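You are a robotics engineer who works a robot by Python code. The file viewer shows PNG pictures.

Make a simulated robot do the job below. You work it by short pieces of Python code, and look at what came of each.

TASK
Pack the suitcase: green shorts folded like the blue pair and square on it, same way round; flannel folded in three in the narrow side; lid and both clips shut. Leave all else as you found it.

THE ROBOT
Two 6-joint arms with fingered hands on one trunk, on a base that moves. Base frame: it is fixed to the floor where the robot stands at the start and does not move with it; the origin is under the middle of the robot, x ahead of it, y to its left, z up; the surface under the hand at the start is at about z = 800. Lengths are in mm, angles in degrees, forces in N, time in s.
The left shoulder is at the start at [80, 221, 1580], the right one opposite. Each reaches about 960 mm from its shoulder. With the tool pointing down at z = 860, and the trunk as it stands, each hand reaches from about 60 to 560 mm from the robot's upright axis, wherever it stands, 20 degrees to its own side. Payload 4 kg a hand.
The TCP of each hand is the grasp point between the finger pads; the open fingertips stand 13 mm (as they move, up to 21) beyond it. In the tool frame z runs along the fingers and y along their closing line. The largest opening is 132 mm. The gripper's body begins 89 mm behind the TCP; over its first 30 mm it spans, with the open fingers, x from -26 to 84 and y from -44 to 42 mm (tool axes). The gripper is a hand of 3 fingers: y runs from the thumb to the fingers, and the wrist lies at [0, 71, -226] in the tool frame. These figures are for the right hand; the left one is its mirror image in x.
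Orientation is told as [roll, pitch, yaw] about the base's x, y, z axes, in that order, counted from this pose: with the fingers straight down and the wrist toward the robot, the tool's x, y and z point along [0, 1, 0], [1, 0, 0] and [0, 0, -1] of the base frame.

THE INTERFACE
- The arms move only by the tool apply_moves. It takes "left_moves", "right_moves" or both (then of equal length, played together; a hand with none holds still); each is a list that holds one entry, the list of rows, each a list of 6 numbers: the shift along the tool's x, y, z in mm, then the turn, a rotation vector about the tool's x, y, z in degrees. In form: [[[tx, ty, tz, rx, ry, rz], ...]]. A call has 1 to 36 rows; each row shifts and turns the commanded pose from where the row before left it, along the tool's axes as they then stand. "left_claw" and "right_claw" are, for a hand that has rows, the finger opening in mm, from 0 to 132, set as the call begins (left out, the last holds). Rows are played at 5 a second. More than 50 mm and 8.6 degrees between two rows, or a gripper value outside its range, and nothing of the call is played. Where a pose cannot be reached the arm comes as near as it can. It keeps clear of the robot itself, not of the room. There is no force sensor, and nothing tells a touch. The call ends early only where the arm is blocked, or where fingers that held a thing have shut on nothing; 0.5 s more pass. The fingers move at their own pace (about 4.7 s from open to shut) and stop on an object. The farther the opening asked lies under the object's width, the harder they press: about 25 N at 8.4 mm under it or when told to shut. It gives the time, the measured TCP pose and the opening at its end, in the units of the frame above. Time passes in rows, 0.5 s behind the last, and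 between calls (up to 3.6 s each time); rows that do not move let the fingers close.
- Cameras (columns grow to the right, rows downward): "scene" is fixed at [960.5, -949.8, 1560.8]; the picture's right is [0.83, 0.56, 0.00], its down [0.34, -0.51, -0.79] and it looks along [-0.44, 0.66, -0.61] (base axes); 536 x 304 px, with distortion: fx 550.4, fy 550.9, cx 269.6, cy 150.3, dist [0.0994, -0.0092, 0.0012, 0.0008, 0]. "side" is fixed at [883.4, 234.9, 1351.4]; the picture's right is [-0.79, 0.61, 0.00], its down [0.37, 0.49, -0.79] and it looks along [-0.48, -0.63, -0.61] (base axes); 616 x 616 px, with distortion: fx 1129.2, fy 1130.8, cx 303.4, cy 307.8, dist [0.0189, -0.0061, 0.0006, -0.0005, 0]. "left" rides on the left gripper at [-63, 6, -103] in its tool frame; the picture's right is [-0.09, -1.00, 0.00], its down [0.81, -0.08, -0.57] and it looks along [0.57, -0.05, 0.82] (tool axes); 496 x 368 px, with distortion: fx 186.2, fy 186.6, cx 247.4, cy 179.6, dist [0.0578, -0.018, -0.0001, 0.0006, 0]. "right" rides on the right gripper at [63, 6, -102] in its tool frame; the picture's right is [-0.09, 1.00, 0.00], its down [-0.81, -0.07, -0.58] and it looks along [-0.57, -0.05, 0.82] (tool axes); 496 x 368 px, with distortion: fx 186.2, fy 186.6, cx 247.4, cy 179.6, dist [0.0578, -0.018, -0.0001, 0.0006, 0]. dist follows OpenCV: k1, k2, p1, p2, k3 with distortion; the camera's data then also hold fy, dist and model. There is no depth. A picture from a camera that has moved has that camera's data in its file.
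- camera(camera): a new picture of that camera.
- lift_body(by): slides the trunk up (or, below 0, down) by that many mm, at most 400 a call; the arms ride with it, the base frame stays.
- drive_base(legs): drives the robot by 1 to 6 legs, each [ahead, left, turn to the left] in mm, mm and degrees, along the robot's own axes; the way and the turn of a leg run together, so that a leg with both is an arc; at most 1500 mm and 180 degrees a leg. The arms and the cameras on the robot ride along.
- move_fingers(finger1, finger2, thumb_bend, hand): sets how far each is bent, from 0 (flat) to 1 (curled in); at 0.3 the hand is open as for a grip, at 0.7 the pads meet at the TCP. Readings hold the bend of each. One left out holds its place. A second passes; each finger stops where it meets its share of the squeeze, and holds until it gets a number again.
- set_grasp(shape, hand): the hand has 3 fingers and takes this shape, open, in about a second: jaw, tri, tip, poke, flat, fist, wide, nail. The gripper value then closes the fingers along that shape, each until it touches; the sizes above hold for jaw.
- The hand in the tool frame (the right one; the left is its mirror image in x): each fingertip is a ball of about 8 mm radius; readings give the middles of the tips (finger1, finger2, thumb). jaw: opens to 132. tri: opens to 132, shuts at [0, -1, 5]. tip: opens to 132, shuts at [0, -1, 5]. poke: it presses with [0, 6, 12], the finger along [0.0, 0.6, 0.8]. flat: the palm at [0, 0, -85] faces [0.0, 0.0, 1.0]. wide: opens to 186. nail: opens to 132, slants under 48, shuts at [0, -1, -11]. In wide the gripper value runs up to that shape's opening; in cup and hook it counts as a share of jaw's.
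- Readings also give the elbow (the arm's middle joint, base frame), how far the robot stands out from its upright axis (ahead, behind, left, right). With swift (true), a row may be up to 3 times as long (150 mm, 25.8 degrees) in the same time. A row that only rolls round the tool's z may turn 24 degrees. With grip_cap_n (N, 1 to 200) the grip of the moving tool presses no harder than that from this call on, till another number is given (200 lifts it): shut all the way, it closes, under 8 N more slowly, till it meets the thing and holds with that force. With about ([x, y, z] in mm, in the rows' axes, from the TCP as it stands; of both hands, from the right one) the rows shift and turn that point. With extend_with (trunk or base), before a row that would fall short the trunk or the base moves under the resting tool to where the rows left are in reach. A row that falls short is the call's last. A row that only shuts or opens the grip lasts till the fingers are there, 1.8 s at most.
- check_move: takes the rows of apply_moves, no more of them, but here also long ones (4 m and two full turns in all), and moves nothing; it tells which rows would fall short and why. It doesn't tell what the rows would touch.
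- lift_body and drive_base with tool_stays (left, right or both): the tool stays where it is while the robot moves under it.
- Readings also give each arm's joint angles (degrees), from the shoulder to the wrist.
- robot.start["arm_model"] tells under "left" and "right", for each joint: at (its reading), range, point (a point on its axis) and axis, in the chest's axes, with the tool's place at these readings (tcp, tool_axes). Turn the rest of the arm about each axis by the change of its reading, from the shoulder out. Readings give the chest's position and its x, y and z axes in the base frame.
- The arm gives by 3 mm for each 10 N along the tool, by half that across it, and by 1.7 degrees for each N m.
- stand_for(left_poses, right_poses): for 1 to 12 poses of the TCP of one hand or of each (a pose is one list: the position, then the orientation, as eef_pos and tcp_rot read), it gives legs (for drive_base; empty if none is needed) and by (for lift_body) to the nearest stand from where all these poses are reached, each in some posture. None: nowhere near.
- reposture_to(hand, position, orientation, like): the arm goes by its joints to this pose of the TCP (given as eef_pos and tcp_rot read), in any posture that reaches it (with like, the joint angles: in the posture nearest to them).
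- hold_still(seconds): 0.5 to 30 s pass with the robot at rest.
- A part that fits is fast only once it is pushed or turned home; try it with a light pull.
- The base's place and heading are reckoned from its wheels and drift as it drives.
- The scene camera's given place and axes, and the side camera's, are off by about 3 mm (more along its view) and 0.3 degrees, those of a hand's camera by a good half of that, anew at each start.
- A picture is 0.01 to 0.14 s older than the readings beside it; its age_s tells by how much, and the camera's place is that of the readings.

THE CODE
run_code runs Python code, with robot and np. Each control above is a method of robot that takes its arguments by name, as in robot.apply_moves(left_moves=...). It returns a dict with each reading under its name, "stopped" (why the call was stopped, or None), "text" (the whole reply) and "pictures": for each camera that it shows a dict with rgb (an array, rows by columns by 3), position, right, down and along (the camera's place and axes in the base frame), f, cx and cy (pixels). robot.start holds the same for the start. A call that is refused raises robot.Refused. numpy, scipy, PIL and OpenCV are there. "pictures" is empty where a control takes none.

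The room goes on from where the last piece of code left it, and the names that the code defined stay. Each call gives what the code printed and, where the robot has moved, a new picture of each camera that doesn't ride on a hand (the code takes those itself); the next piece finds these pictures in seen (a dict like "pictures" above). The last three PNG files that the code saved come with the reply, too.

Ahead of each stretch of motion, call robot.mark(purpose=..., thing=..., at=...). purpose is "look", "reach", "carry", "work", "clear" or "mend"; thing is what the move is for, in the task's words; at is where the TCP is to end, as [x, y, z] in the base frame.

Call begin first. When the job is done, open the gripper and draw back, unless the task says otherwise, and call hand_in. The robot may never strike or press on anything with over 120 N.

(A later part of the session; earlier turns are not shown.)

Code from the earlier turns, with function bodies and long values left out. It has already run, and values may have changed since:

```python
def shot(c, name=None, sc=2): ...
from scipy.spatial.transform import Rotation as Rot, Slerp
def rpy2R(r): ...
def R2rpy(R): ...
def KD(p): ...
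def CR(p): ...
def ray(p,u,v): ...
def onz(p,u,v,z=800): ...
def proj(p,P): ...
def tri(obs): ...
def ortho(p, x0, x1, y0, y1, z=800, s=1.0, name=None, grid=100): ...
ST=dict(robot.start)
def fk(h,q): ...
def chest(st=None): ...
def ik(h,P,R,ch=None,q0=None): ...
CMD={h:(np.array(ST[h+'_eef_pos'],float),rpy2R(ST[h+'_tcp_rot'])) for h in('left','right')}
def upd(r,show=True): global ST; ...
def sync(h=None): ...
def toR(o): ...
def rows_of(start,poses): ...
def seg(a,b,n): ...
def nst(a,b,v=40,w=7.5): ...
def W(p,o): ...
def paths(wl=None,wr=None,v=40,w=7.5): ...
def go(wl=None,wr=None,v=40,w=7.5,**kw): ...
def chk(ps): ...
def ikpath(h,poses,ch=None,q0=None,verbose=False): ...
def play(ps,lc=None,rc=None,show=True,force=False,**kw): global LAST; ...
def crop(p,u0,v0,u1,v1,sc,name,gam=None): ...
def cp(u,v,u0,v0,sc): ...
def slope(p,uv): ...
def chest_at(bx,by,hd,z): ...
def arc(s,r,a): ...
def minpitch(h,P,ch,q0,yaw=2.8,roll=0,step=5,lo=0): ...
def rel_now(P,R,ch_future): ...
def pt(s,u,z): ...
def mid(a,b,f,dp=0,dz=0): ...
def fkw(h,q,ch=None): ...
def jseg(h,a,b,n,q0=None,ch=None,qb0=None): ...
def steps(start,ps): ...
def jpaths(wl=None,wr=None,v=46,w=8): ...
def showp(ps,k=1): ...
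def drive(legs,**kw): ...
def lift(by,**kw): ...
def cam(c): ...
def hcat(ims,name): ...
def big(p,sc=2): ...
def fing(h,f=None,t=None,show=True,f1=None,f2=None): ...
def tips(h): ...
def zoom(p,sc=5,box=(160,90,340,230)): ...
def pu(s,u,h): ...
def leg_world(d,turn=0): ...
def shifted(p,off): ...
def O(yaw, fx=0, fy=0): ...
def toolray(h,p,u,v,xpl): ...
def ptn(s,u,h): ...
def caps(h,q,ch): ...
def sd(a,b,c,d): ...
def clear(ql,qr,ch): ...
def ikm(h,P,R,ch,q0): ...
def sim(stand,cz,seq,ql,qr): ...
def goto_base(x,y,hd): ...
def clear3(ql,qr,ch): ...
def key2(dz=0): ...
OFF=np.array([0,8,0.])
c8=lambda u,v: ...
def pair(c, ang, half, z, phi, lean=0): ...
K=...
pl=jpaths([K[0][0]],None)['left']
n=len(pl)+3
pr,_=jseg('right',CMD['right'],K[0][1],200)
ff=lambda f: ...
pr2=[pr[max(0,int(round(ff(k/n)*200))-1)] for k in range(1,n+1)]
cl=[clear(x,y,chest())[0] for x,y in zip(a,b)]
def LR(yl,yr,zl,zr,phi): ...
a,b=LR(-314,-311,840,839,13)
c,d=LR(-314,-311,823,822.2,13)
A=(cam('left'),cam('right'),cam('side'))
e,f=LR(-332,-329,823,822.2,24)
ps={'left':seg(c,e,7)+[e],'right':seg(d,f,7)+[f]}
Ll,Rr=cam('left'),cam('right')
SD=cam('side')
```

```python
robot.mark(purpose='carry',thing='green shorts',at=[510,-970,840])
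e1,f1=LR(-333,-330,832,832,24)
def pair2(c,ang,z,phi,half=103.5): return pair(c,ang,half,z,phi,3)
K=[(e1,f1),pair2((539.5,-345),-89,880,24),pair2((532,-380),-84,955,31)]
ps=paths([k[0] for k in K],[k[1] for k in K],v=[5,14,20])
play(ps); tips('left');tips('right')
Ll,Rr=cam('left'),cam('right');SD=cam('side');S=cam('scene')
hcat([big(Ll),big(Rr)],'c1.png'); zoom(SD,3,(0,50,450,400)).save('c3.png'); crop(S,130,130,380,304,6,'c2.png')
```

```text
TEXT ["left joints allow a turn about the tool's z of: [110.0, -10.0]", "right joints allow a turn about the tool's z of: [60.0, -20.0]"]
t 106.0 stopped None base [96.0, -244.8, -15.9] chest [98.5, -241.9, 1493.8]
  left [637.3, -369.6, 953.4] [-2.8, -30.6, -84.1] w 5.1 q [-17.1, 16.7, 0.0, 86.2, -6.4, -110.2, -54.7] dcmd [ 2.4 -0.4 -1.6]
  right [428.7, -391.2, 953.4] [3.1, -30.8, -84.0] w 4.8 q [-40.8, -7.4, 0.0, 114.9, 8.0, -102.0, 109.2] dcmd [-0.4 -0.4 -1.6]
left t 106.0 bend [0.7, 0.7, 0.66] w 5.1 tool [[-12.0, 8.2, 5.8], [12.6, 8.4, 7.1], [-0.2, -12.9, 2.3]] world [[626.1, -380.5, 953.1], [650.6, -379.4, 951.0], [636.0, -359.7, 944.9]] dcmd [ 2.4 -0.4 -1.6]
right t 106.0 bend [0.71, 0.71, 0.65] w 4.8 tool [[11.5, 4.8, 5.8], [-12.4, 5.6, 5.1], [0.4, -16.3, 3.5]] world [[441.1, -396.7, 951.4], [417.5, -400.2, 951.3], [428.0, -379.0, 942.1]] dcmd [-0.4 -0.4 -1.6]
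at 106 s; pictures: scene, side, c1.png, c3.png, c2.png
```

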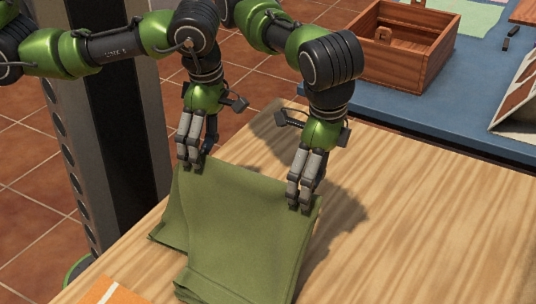

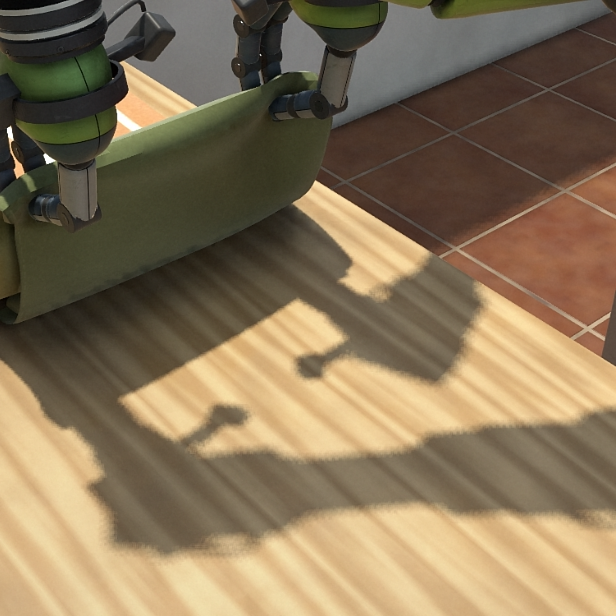

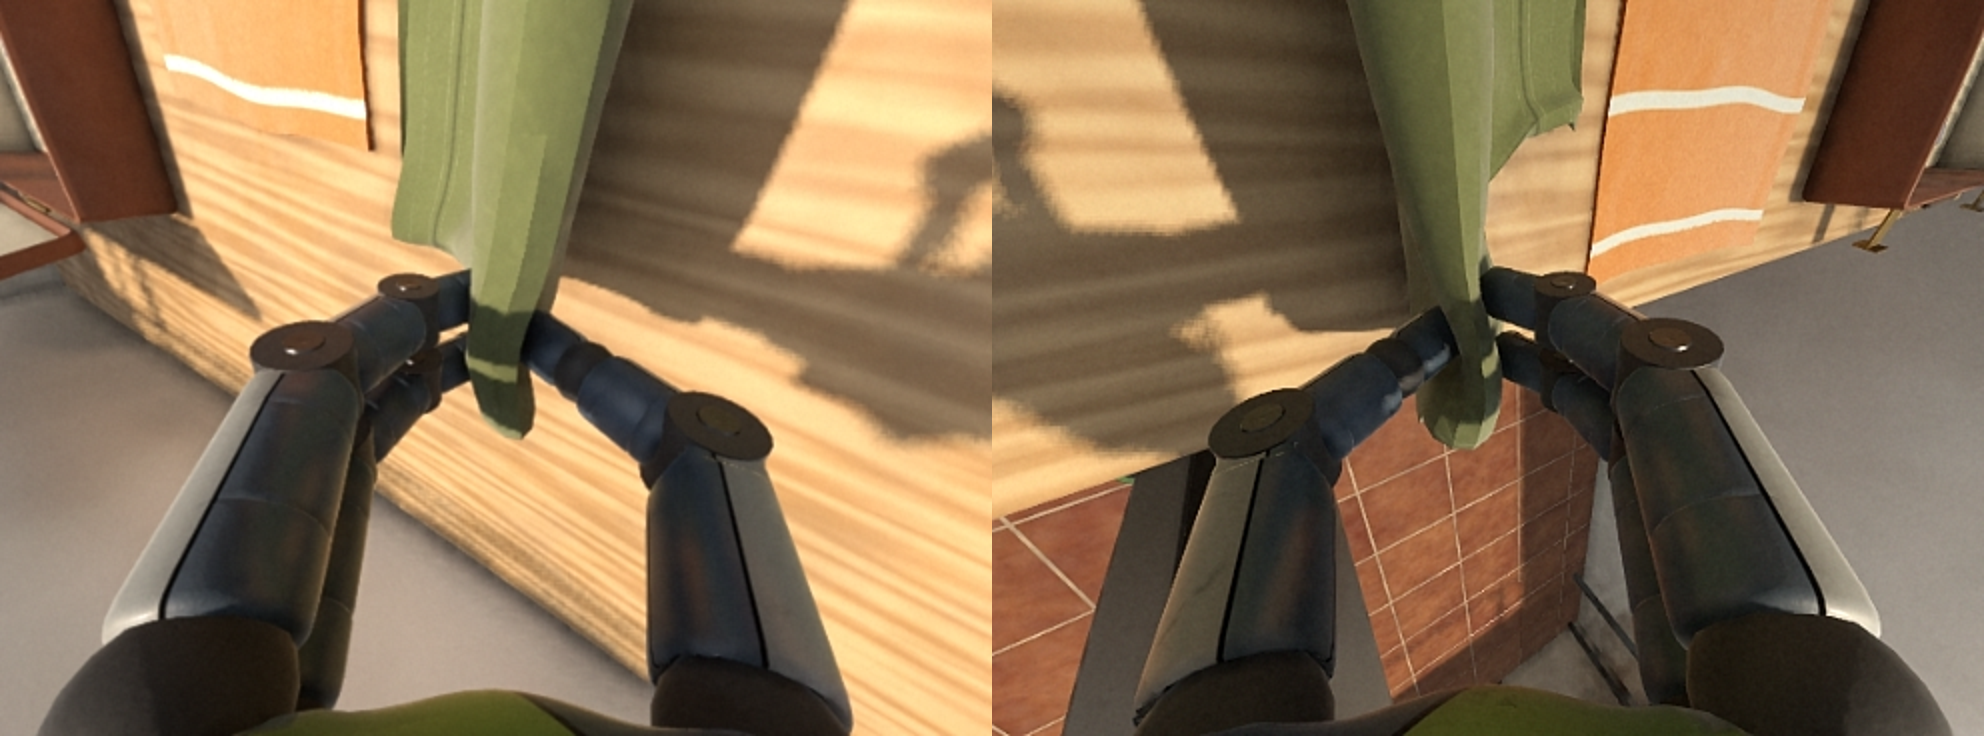

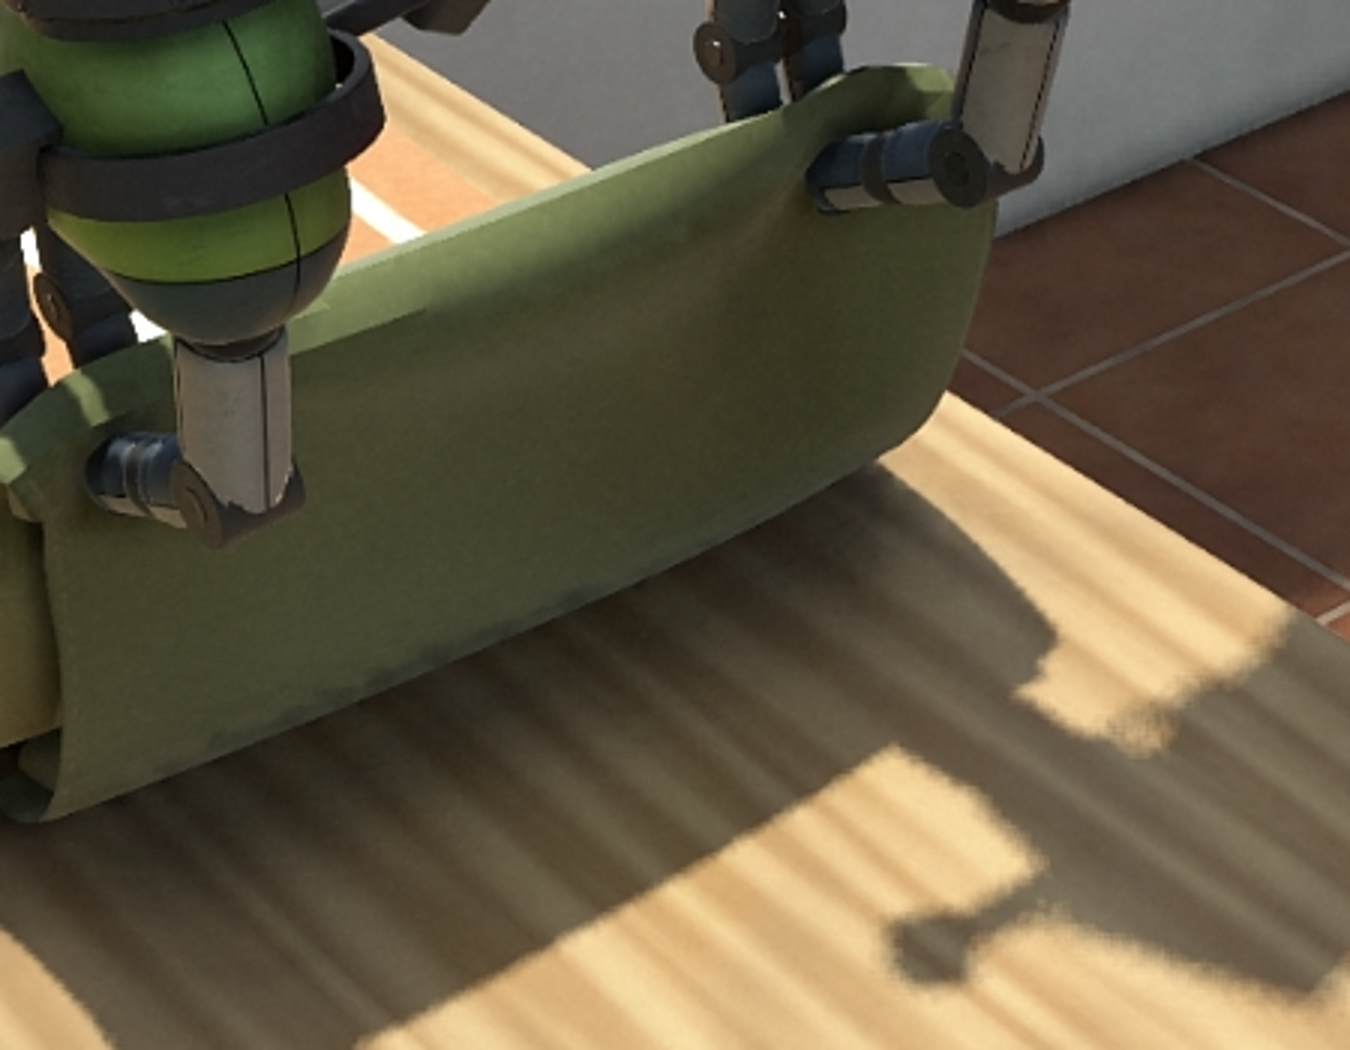

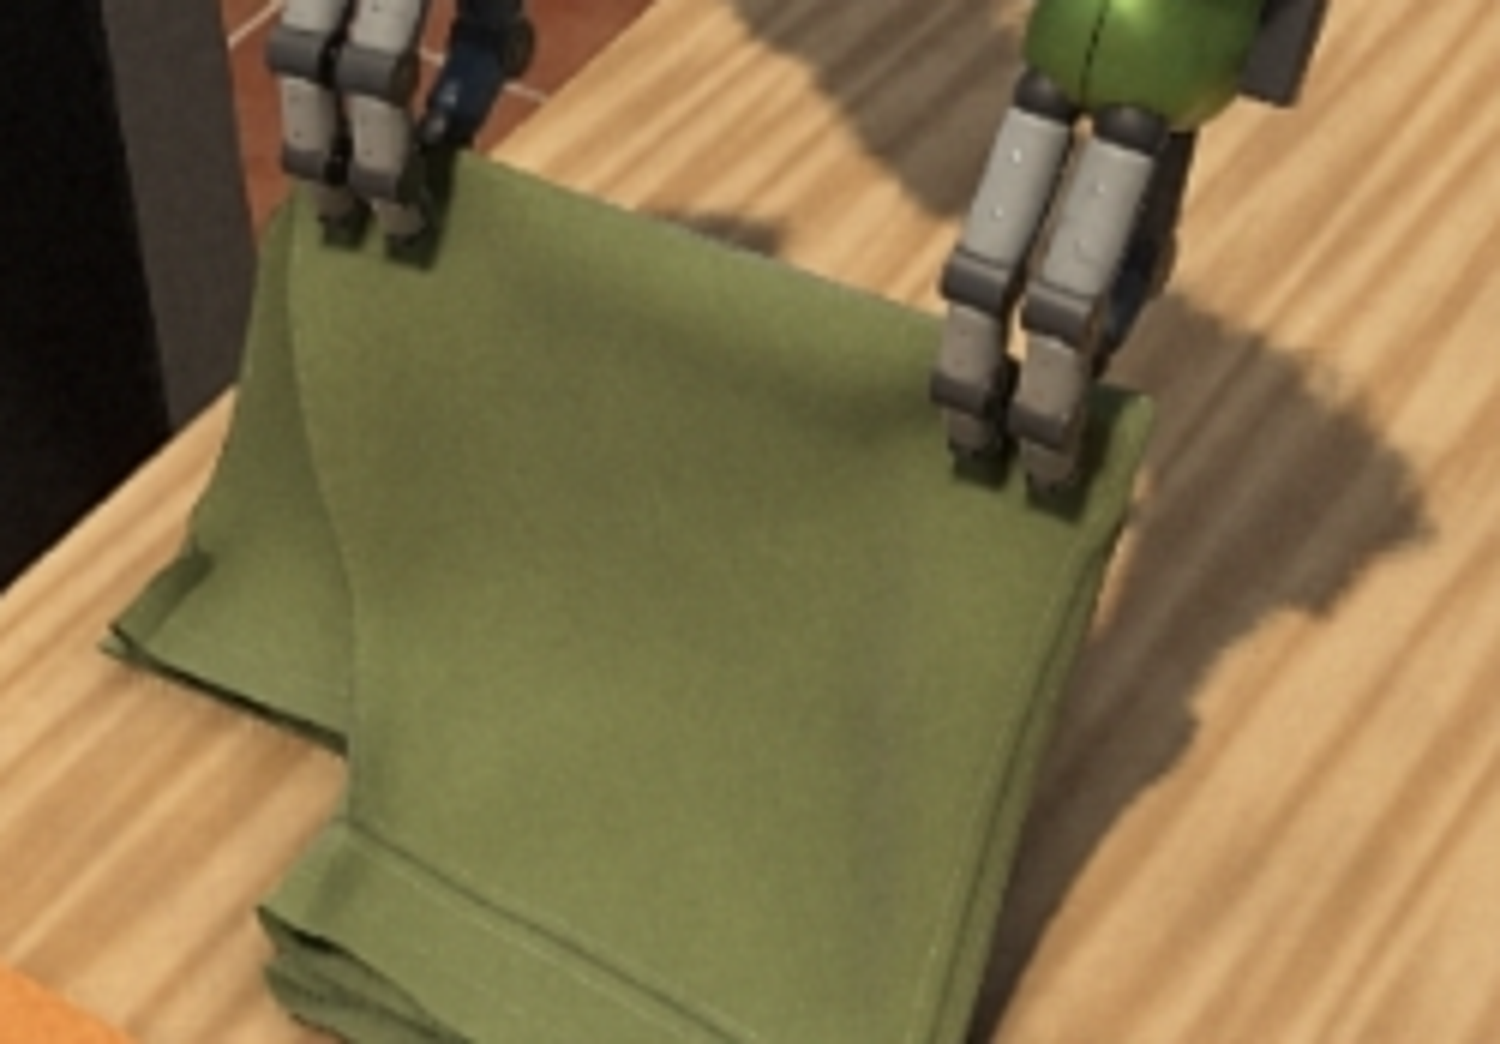

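```python
lift(90)
b=np.array(ST['robot x, y, heading']); fw=Rot.from_euler('z',b[2],degrees=True).apply([1,0,0])[:2]
cE=b[:2]+fw*590
K=[pair2((535,-395),-72,1100,40),pair2((590,-405),-45,1150,45),pair2(cE,b[2],1165,43)]
ps=paths([k[0] for k in K],[k[1] for k in K],v=[22,26,26],w=4.5)
a,ea=ikpath('left',ps['left']);c,ec=ikpath('right',ps['right']); print(ea.round(),ec.round(),a[:,5].round(),c[:,5].round(),[clear(x,y,chest())[0] for x,y in zip(a,c)])
r=chk(ps)
if 'every row' in r['text']:
    play(ps); tips('left');tips('right')
    Ll,Rr=cam('left'),cam('right');SD=cam('side');S=cam('scene')
    hcat([big(Ll),big(Rr)],'c1.png'); big(S,3).save('c2.png')
```

```text
t 107.6 stopped None base [96.0, -244.8, -15.9] chest [98.1, -241.8, 1584.4]
  left [637.0, -369.5, 1043.2] [-2.8, -30.6, -84.2] w 5.1 q [-17.1, 16.7, 0.0, 86.0, -6.4, -110.1, -54.7] dcmd [0. 0. 0.]
  right [428.5, -391.2, 1042.6] [3.1, -30.9, -84.0] w 4.8 q [-40.8, -7.5, 0.0, 114.7, 8.0, -101.8, 109.2] dcmd [0. 0. 0.]
[ 0.  0.  0.  0.  0.  0.  0.  1.  2.  3.  4.  5.  7.  8. 10. 12. 13. 15.] [ 0.  0.  0.  0.  0.  0.  1.  3.  5.  7.  9. 10. 11. 12. 13. 14. 15. 15.] [-111. -112. -113. -114. -114. -114. -115. -115. -115. -115. -115. -115.
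 -115. -115. -115. -115. -115. -115.] [-105. -108. -110. -113. -114. -114. -115. -115. -115. -115. -115. -115.
 -115. -115. -115. -115. -115. -115.] [29, 28, 28, 28, 25, 23, 22, 23, 24, 27, 30, 26, 24, 23, 22, 23, 25, 28]
left hand would fall short: row 12, 15, 18 (row 12: joint 5 at its end (1 is at the shoulder); short by 7.0 mm and 4.0 degrees; no clear posture reaches the last pose from here; it does with the base -71.0 mm ahead and 71.0 to the left; it does with the tool turned by [4.0, -12.0, 8.0] degrees about the base axes; with extend_with the robot looks for a place from which the rows are in reach)
right hand would fall short: row 9, 12, 16 (row 9: joint 5 at its end (1 is at the shoulder); short by 16.0 mm and 4.0 degrees; no clear posture reaches the last pose from here; it does with the base -100.0 mm ahead and 0.0 to the left; it does with the tool turned by [5.0, -12.0, 7.0] degrees about the base axes; with extend_with the robot looks for a place from which the rows are in reach)
left fingertips at the last pose, as now bent (base frame): [[697.0, -321.0, 1167.0], [705.0, -298.0, 1165.0], [684.0, -304.0, 1155.0]]
right fingertips at the last pose, as now bent (base frame): [[645.0, -495.0, 1166.0], [639.0, -519.0, 1167.0], [625.0, -502.0, 1154.0]]
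at 110 s; pictures: scene, side
```

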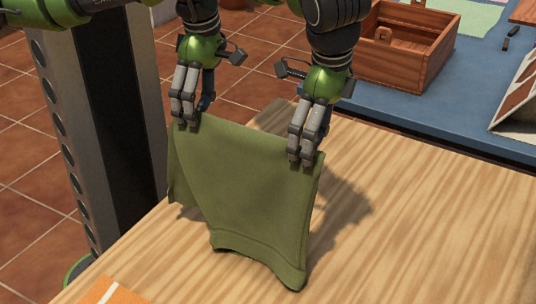

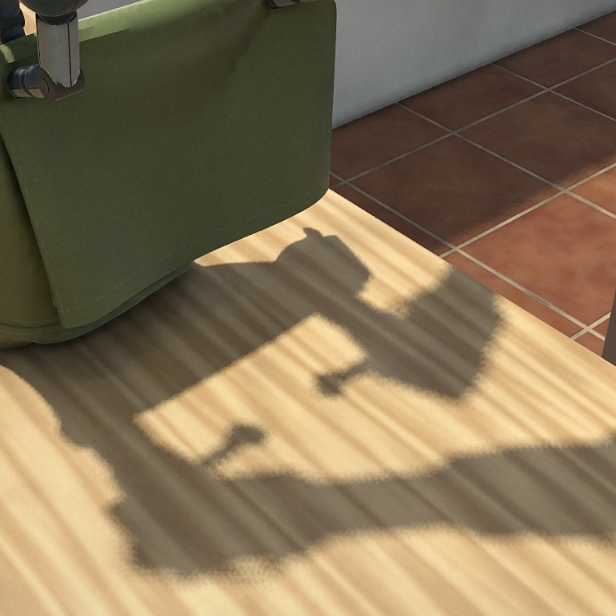

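```python
K=[pair2((535,-395),-72,1100,42),pair2((590,-405),-45,1150,52),pair2(cE,b[2],1170,52)]
ps=paths([k[0] for k in K],[k[1] for k in K],v=[22,26,26],w=4.5)
a,ea=ikpath('left',ps['left']);c,ec=ikpath('right',ps['right']); print(ea.round(),ec.round(),a[:,5].round(),c[:,5].round(),[clear(x,y,chest())[0] for x,y in zip(a,c)])
r=chk(ps)
if 'every row' in r['text']:
    play(ps); tips('left');tips('right')
    Ll,Rr=cam('left'),cam('right');SD=cam('side');S=cam('scene')
    hcat([big(Ll),big(Rr)],'c1.png'); big(S,3).save('c2.png')
```

```text
[0. 0. 0. 0. 0. 0. 0. 0. 0. 0. 0. 0. 0. 0. 0. 0. 0. 0.] [0. 0. 0. 0. 0. 0. 0. 0. 0. 0. 0. 0. 0. 0. 0. 0. 0. 0.] [-111. -111. -112. -112. -111. -111. -111. -110. -109. -109. -108. -108.
 -108. -108. -108. -109. -109. -110.] [-105. -107. -110. -112. -113. -113. -113. -113. -112. -112. -111. -111.
 -111. -110. -110. -110. -110. -110.] [29, 28, 28, 28, 25, 23, 22, 22, 23, 25, 28, 25, 22, 21, 21, 22, 25, 28]
every row is in reach
left fingertips at the last pose, as now bent (base frame): [[697.0, -320.0, 1173.0], [705.0, -298.0, 1171.0], [686.0, -304.0, 1158.0]]
right fingertips at the last pose, as now bent (base frame): [[645.0, -496.0, 1172.0], [639.0, -519.0, 1173.0], [627.0, -503.0, 1157.0]]
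TEXT ["left joints allow a turn about the tool's z of: [180.0, -150.0]", "right joints allow a turn about the tool's z of: [150.0, -180.0]"]
t 114.2 stopped None base [96.0, -244.8, -15.9] chest [99.0, -242.1, 1584.0]
  left [692.4, -306.7, 1169.7] [-3.4, -51.8, -15.2] w 4.9 q [-16.3, 6.7, 0.0, 115.4, -1.0, -110.0, 14.0] dcmd [ 0.6  0.2 -0.3]
  right [634.9, -505.5, 1171.6] [2.5, -52.2, -15.6] w 4.9 q [-15.4, 6.2, 0.0, 116.3, -1.4, -110.0, 12.7] dcmd [-0.2  0.5  1.6]
left t 114.2 bend [0.7, 0.7, 0.66] w 4.9 tool [[-12.0, 8.2, 5.8], [12.6, 8.4, 7.1], [0.1, -11.7, 1.4]] world [[697.9, -321.0, 1173.0], [706.5, -297.9, 1171.5], [686.5, -305.1, 1159.6]] dcmd [ 0.6  0.2 -0.3]
right t 114.2 bend [0.71, 0.71, 0.65] w 4.9 tool [[11.5, 4.8, 5.8], [-12.4, 5.6, 5.1], [0.2, -15.2, 3.4]] world [[644.9, -496.1, 1172.1], [639.2, -519.3, 1172.6], [628.6, -503.4, 1157.5]] dcmd [-0.2  0.5  1.6]
at 115 s; pictures: scene, side, c1.png, c2.png
```

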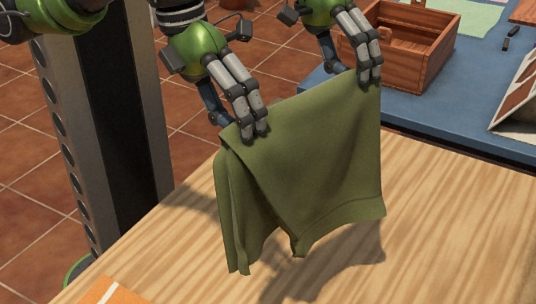

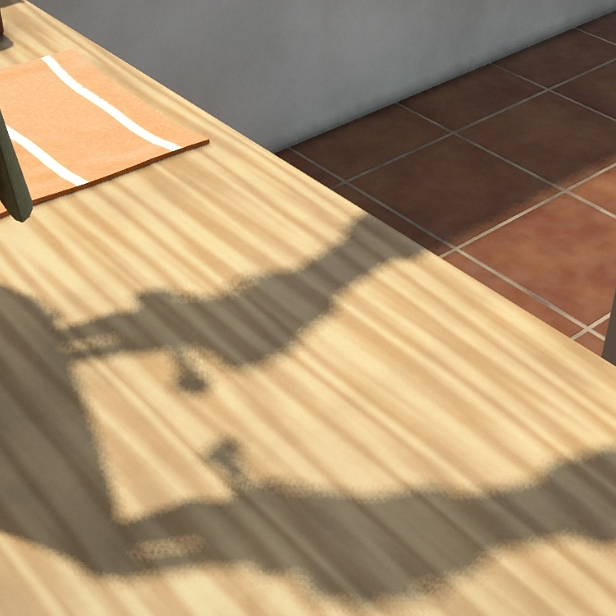

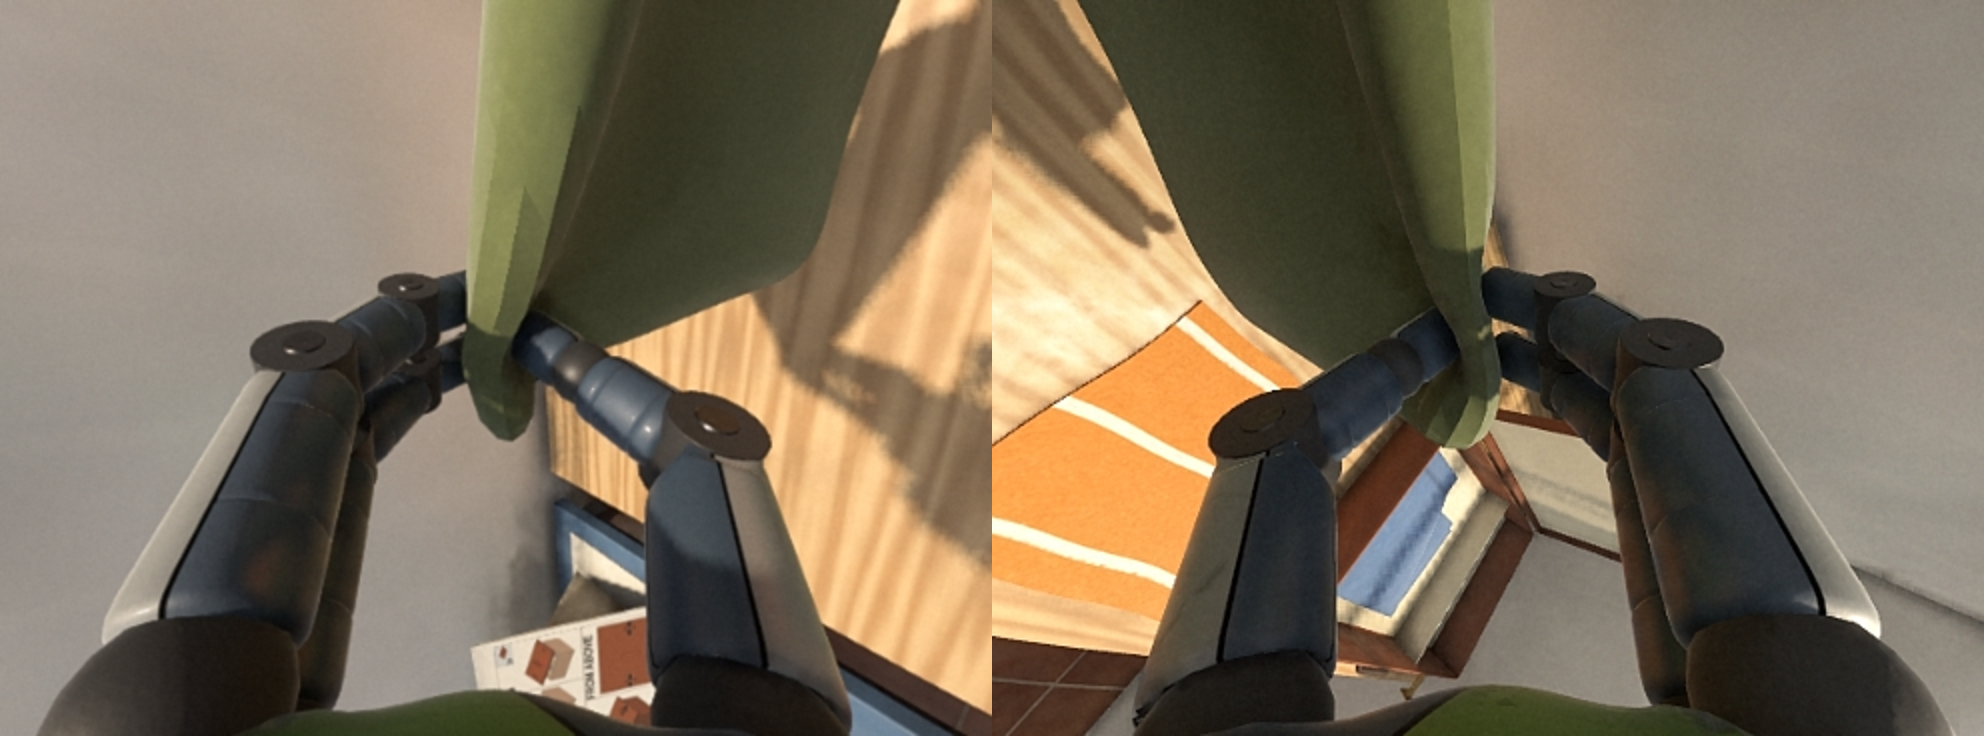

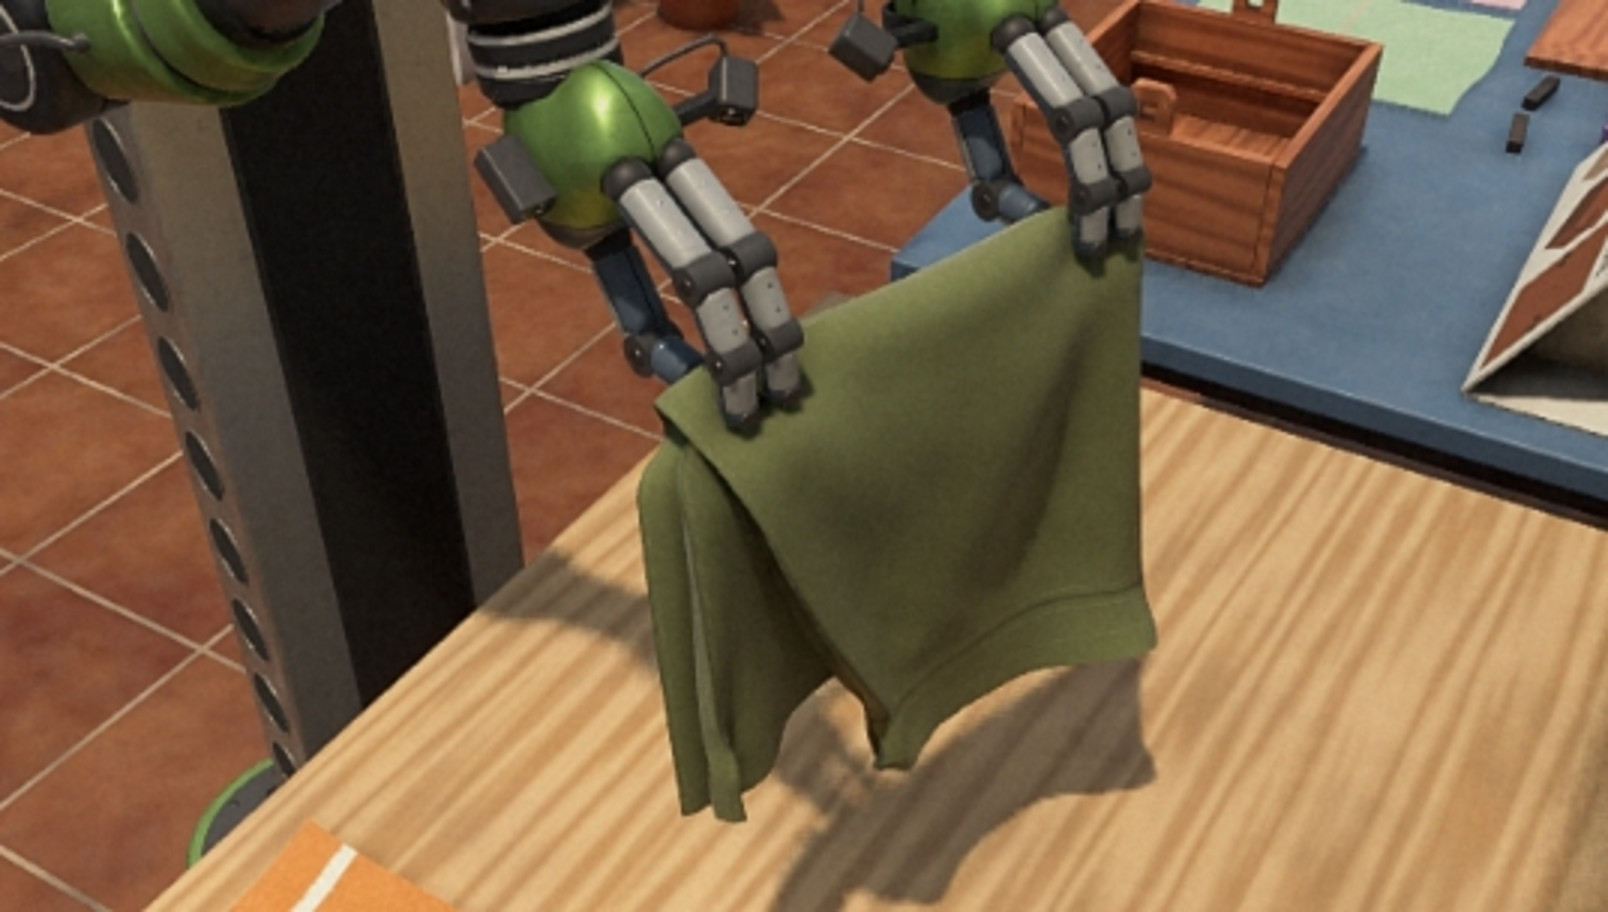

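```python
So=shifted(S,OFF); sun=np.array([0.01,-0.25,1]);sun/=np.linalg.norm(sun)
def byshadow(p,uv,uvs,z=801):
    Ps=onz(p,*uvs,z); o,d=ray(p,*uv); t=np.linalg.lstsq(np.c_[d,-sun],Ps-o,rcond=None)[0]; return (o+d*t[0]).round(),round(float(np.linalg.norm(o+d*t[0]-Ps-sun*t[1])),1)
print('waist centre corner',byshadow(So,cp(1154,647,0,0,3),cp(1155,778,0,0,3)))
print('waist side corner',byshadow(So,cp(900,768,0,0,3),cp(945,898,0,0,3)))
print('hem corner',tri([(So,*cp(700,813,0,0,3)),(shifted(SD,OFF),24,220)]))
# assume hanging in the vertical plane of the hands
n=np.r_[fw,0]; P0=np.array(ST['left_eef_pos'])
for nm,uv in[('wc',(1154,647)),('ws',(895,768)),('hem',(700,813)),('hem2',(742,820))]:
    o,d=ray(So,*cp(*uv,0,0,3)); print(nm,[(o+d*((P0+n*k-o)@n)/(d@n)).round() for k in(-20,0,20,40)])
```

```text
waist centre corner (array([ 757., -307.,  936.]), 4.1)
waist side corner (array([ 691., -460.,  942.]), 12.3)
hem corner (array([ 593.89897731, -487.71854214,  861.91334412]), [9.3, 9.3])
wc [array([ 712., -166.,  797.]), array([ 723., -200.,  831.]), array([ 734., -235.,  865.]), array([ 745., -269.,  899.])]
ws [array([ 648., -389.,  849.]), array([ 662., -413.,  880.]), array([ 676., -438.,  912.]), array([ 690., -462.,  943.])]
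hem [array([ 611., -519.,  914.]), array([ 627., -537.,  942.]), array([ 642., -556.,  971.]), array([ 658., -575., 1000.])]
hem2 [array([ 618., -494.,  888.]), array([ 633., -513.,  918.]), array([ 649., -533.,  948.]), array([ 664., -553.,  978.])]
at 115 s; pictures: none, as the robot has not moved
```

```python
robot.mark(purpose='carry',thing='green shorts',at=[515,-980,840])
drive([goto_base(90,-1094,2.6)])
Ll,Rr=cam('left'),cam('right')
big(Ll,3).save('c1.png');big(Rr,3).save('c2.png')
hcat([ortho(Ll,320,860,-1300,-760,z=815,s=1.7,grid=50),ortho(Rr,320,860,-1550,-1010,z=815,s=1.7,grid=50)],'o1.png')
```

```text
t 120.0 stopped None base [88.7, -1088.1, 3.2] chest [93.1, -1088.4, 1584.0]
  left [674.7, -956.1, 1169.5] [-3.3, -51.8, 3.7] w 4.9 q [-16.2, 6.6, 0.0, 115.5, -1.0, -110.0, 14.0] dcmd [0. 0. 0.]
  right [685.5, -1163.2, 1171.1] [2.8, -52.1, 3.1] w 4.8 q [-15.3, 6.2, 0.0, 116.2, -1.3, -110.0, 12.8] dcmd [0. 0. 0.]
['stands out: [610.0, 290.0, 310.0, 310.0]']
at 120 s; pictures: scene, side, c1.png, c2.png, o1.png
```

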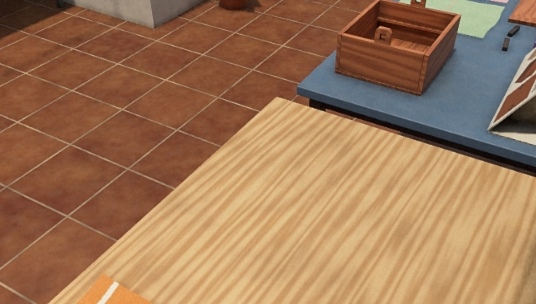

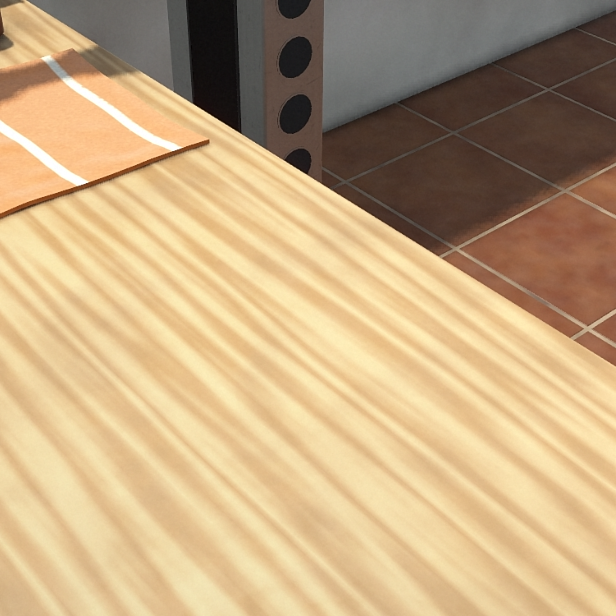

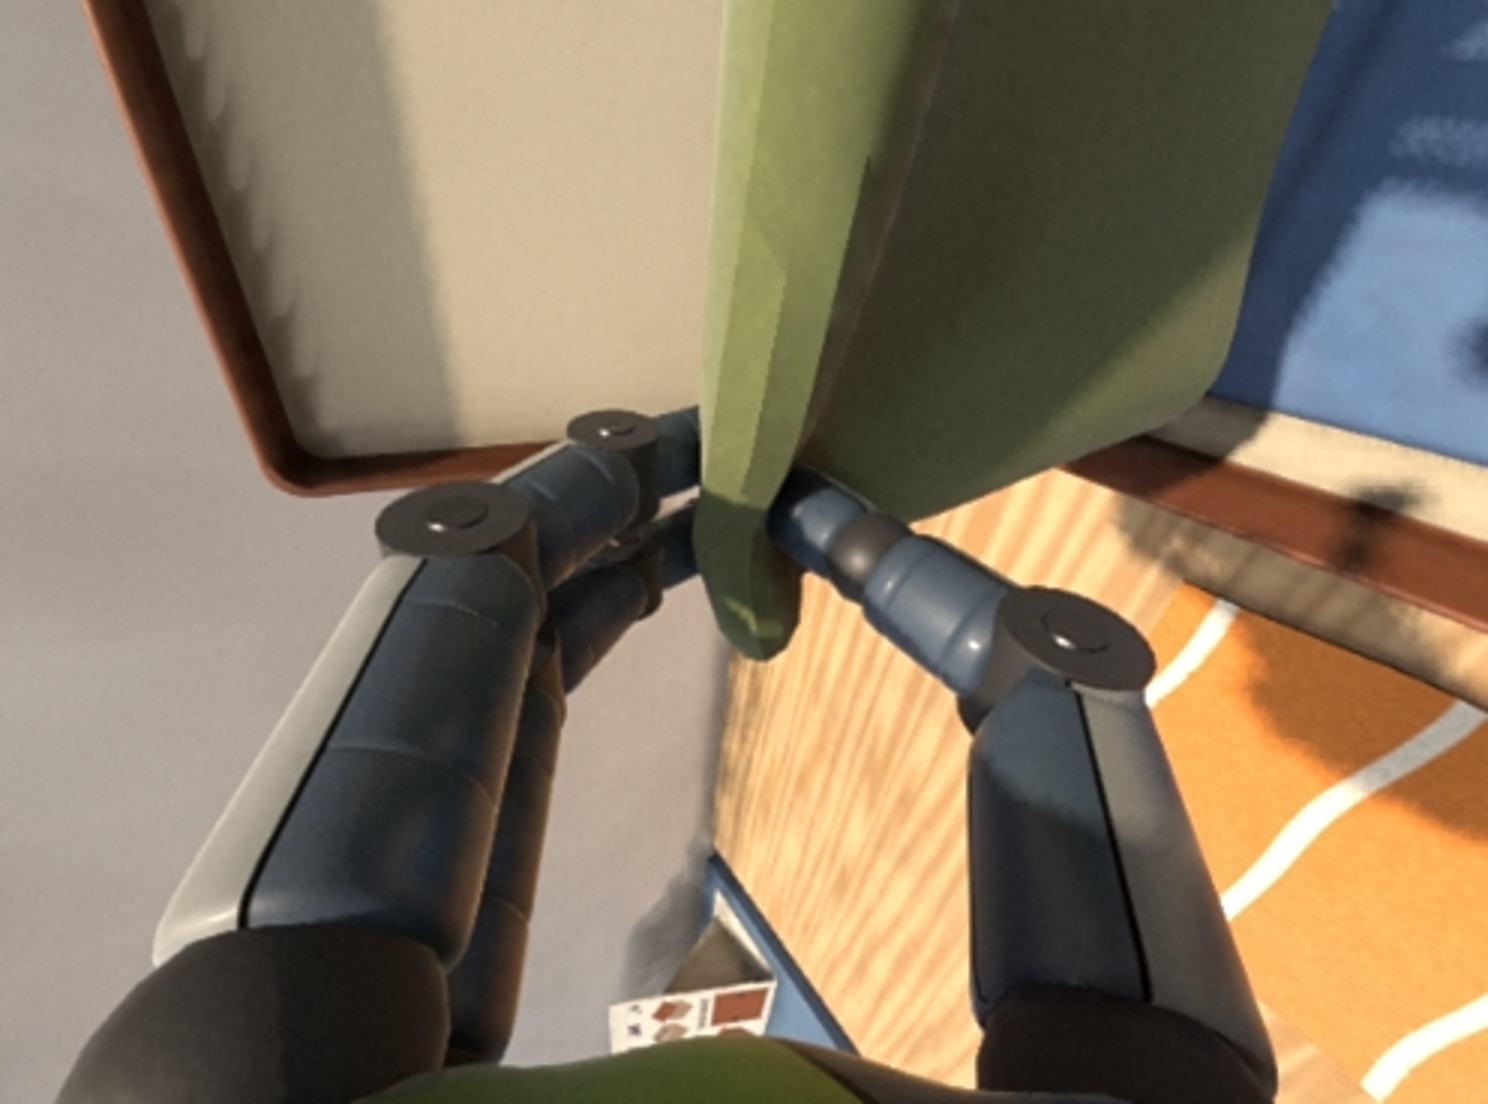

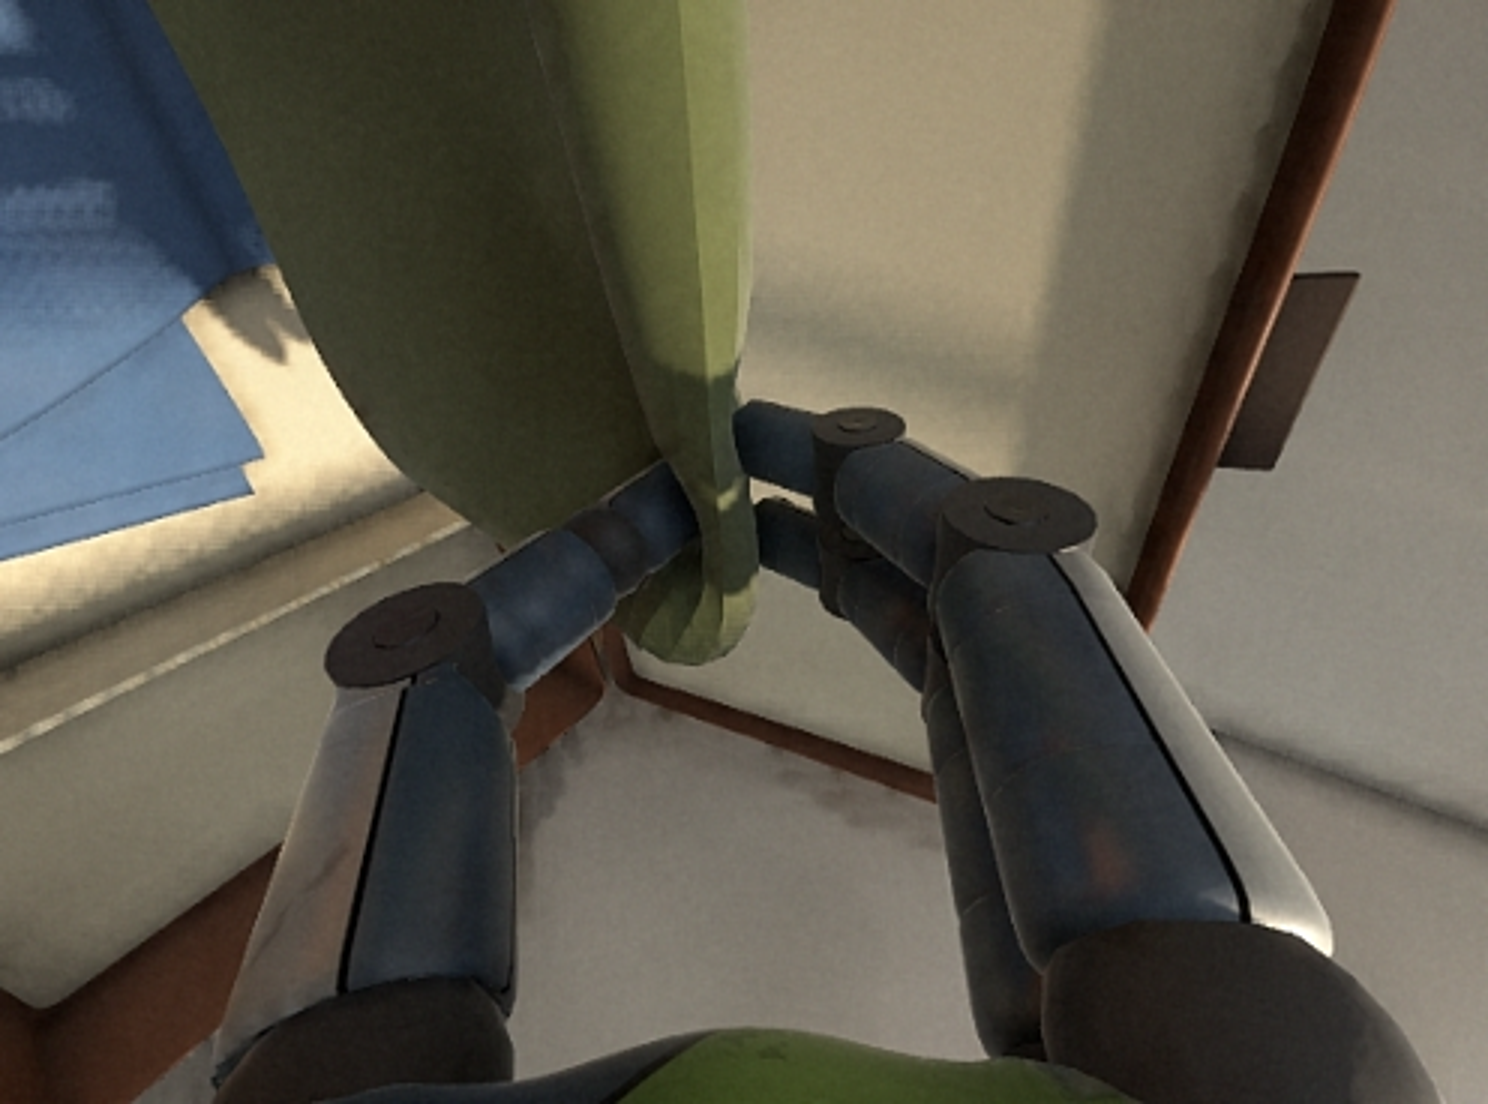

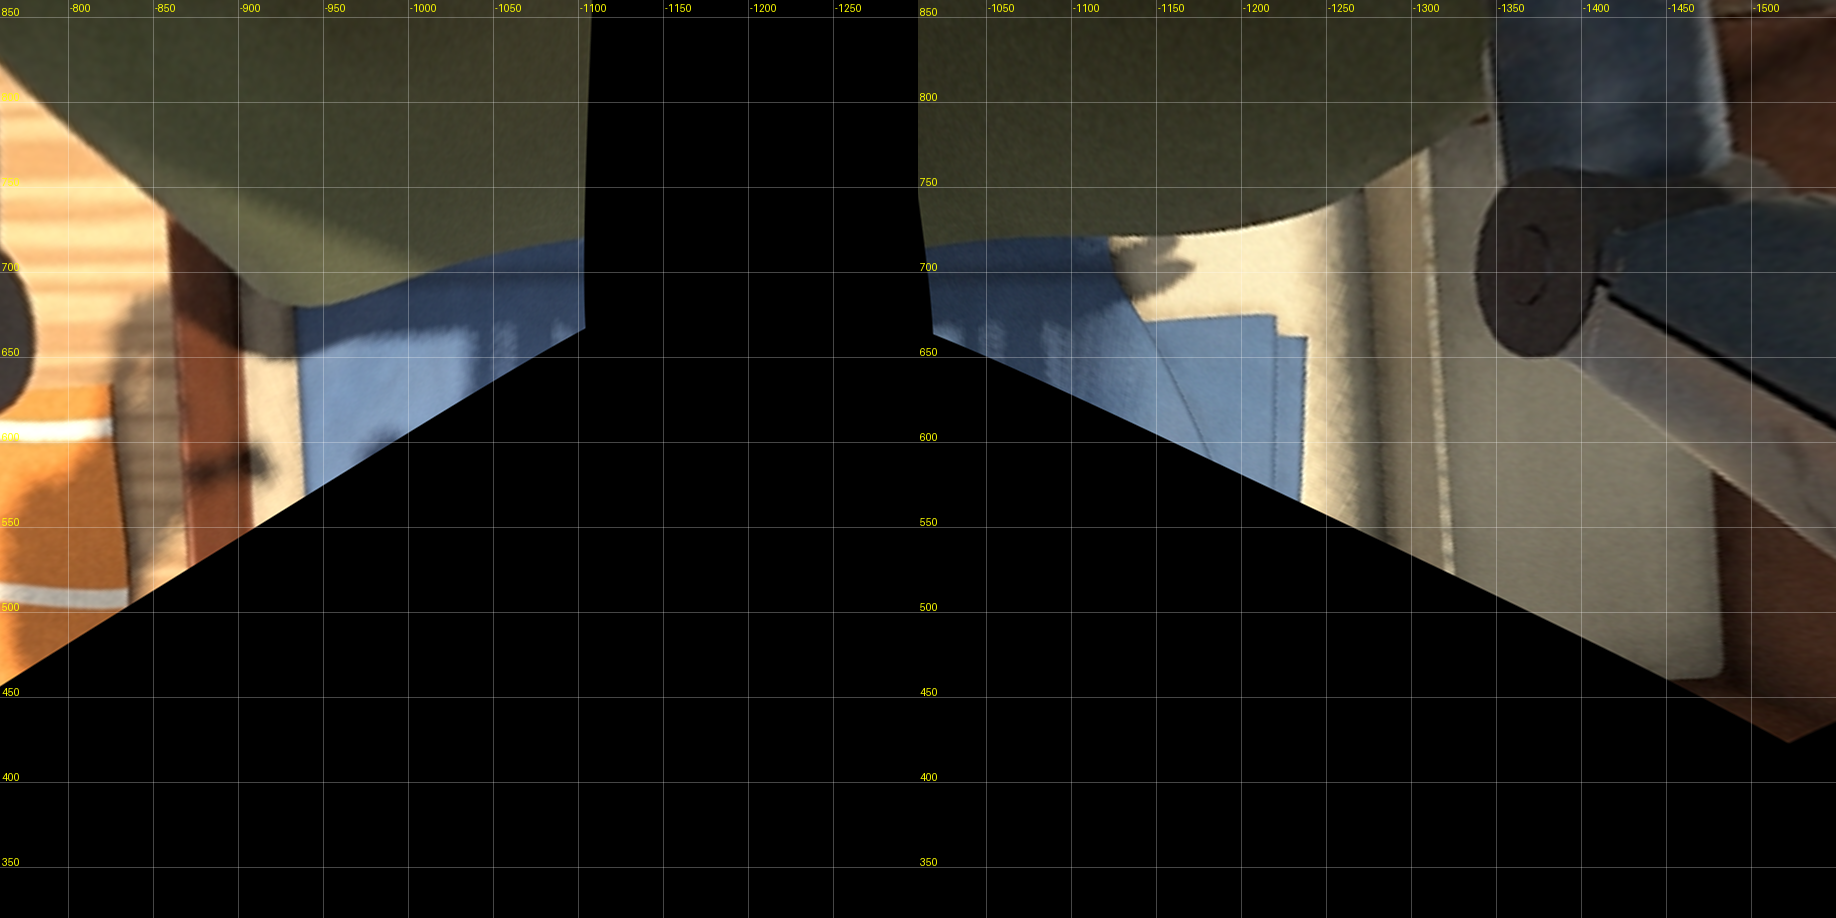

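```python
def lay(x,z,phi): return pair2((x,-1077.5+(x-511)*0.053),3.0,z,phi)
K=[lay(694,1080,52),lay(690,1050,51),lay(668,1005,48),lay(625,965,42),lay(570,905,28)]
ps=paths([k[0] for k in K],[k[1] for k in K],v=[20,12,13,14,15],w=4)
r=chk(ps); assert 'every row' in r['text']
play(ps)
Ll,Rr=cam('left'),cam('right')
hcat([big(Ll),big(Rr)],'c1.png')
hcat([ortho(Ll,380,800,-1100,-860,z=820,s=2.4,grid=50),ortho(Rr,380,800,-1340,-1100,z=820,s=2.4,grid=50)],'o1.png')
```

```text
every row is in reach
left fingertips at the last pose, as now bent (base frame): [[574.0, -982.0, 904.0], [574.0, -958.0, 902.0], [554.0, -971.0, 898.0]]
right fingertips at the last pose, as now bent (base frame): [[581.0, -1164.0, 903.0], [583.0, -1188.0, 903.0], [563.0, -1178.0, 896.0]]
TEXT ["left joints allow a turn about the tool's z of: [190.0, -140.0]", "right joints allow a turn about the tool's z of: [150.0, -190.0]"]
t 130.5 stopped None base [88.7, -1088.2, 3.2] chest [92.0, -1087.8, 1584.0]
  left [564.6, -970.7, 905.4] [-3.2, -28.3, 3.2] w 5.1 q [-18.3, -0.1, 0.0, 84.6, 6.0, -94.7, 16.5] dcmd [0.  0.3 0.4]
  right [575.0, -1177.6, 905.3] [3.0, -28.2, 2.9] w 5.1 q [-14.7, -1.4, 0.0, 85.9, 5.2, -95.3, 13.3] dcmd [-0.4  0.1  0.3]
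at 131 s; pictures: scene, side, c1.png, o1.png
```

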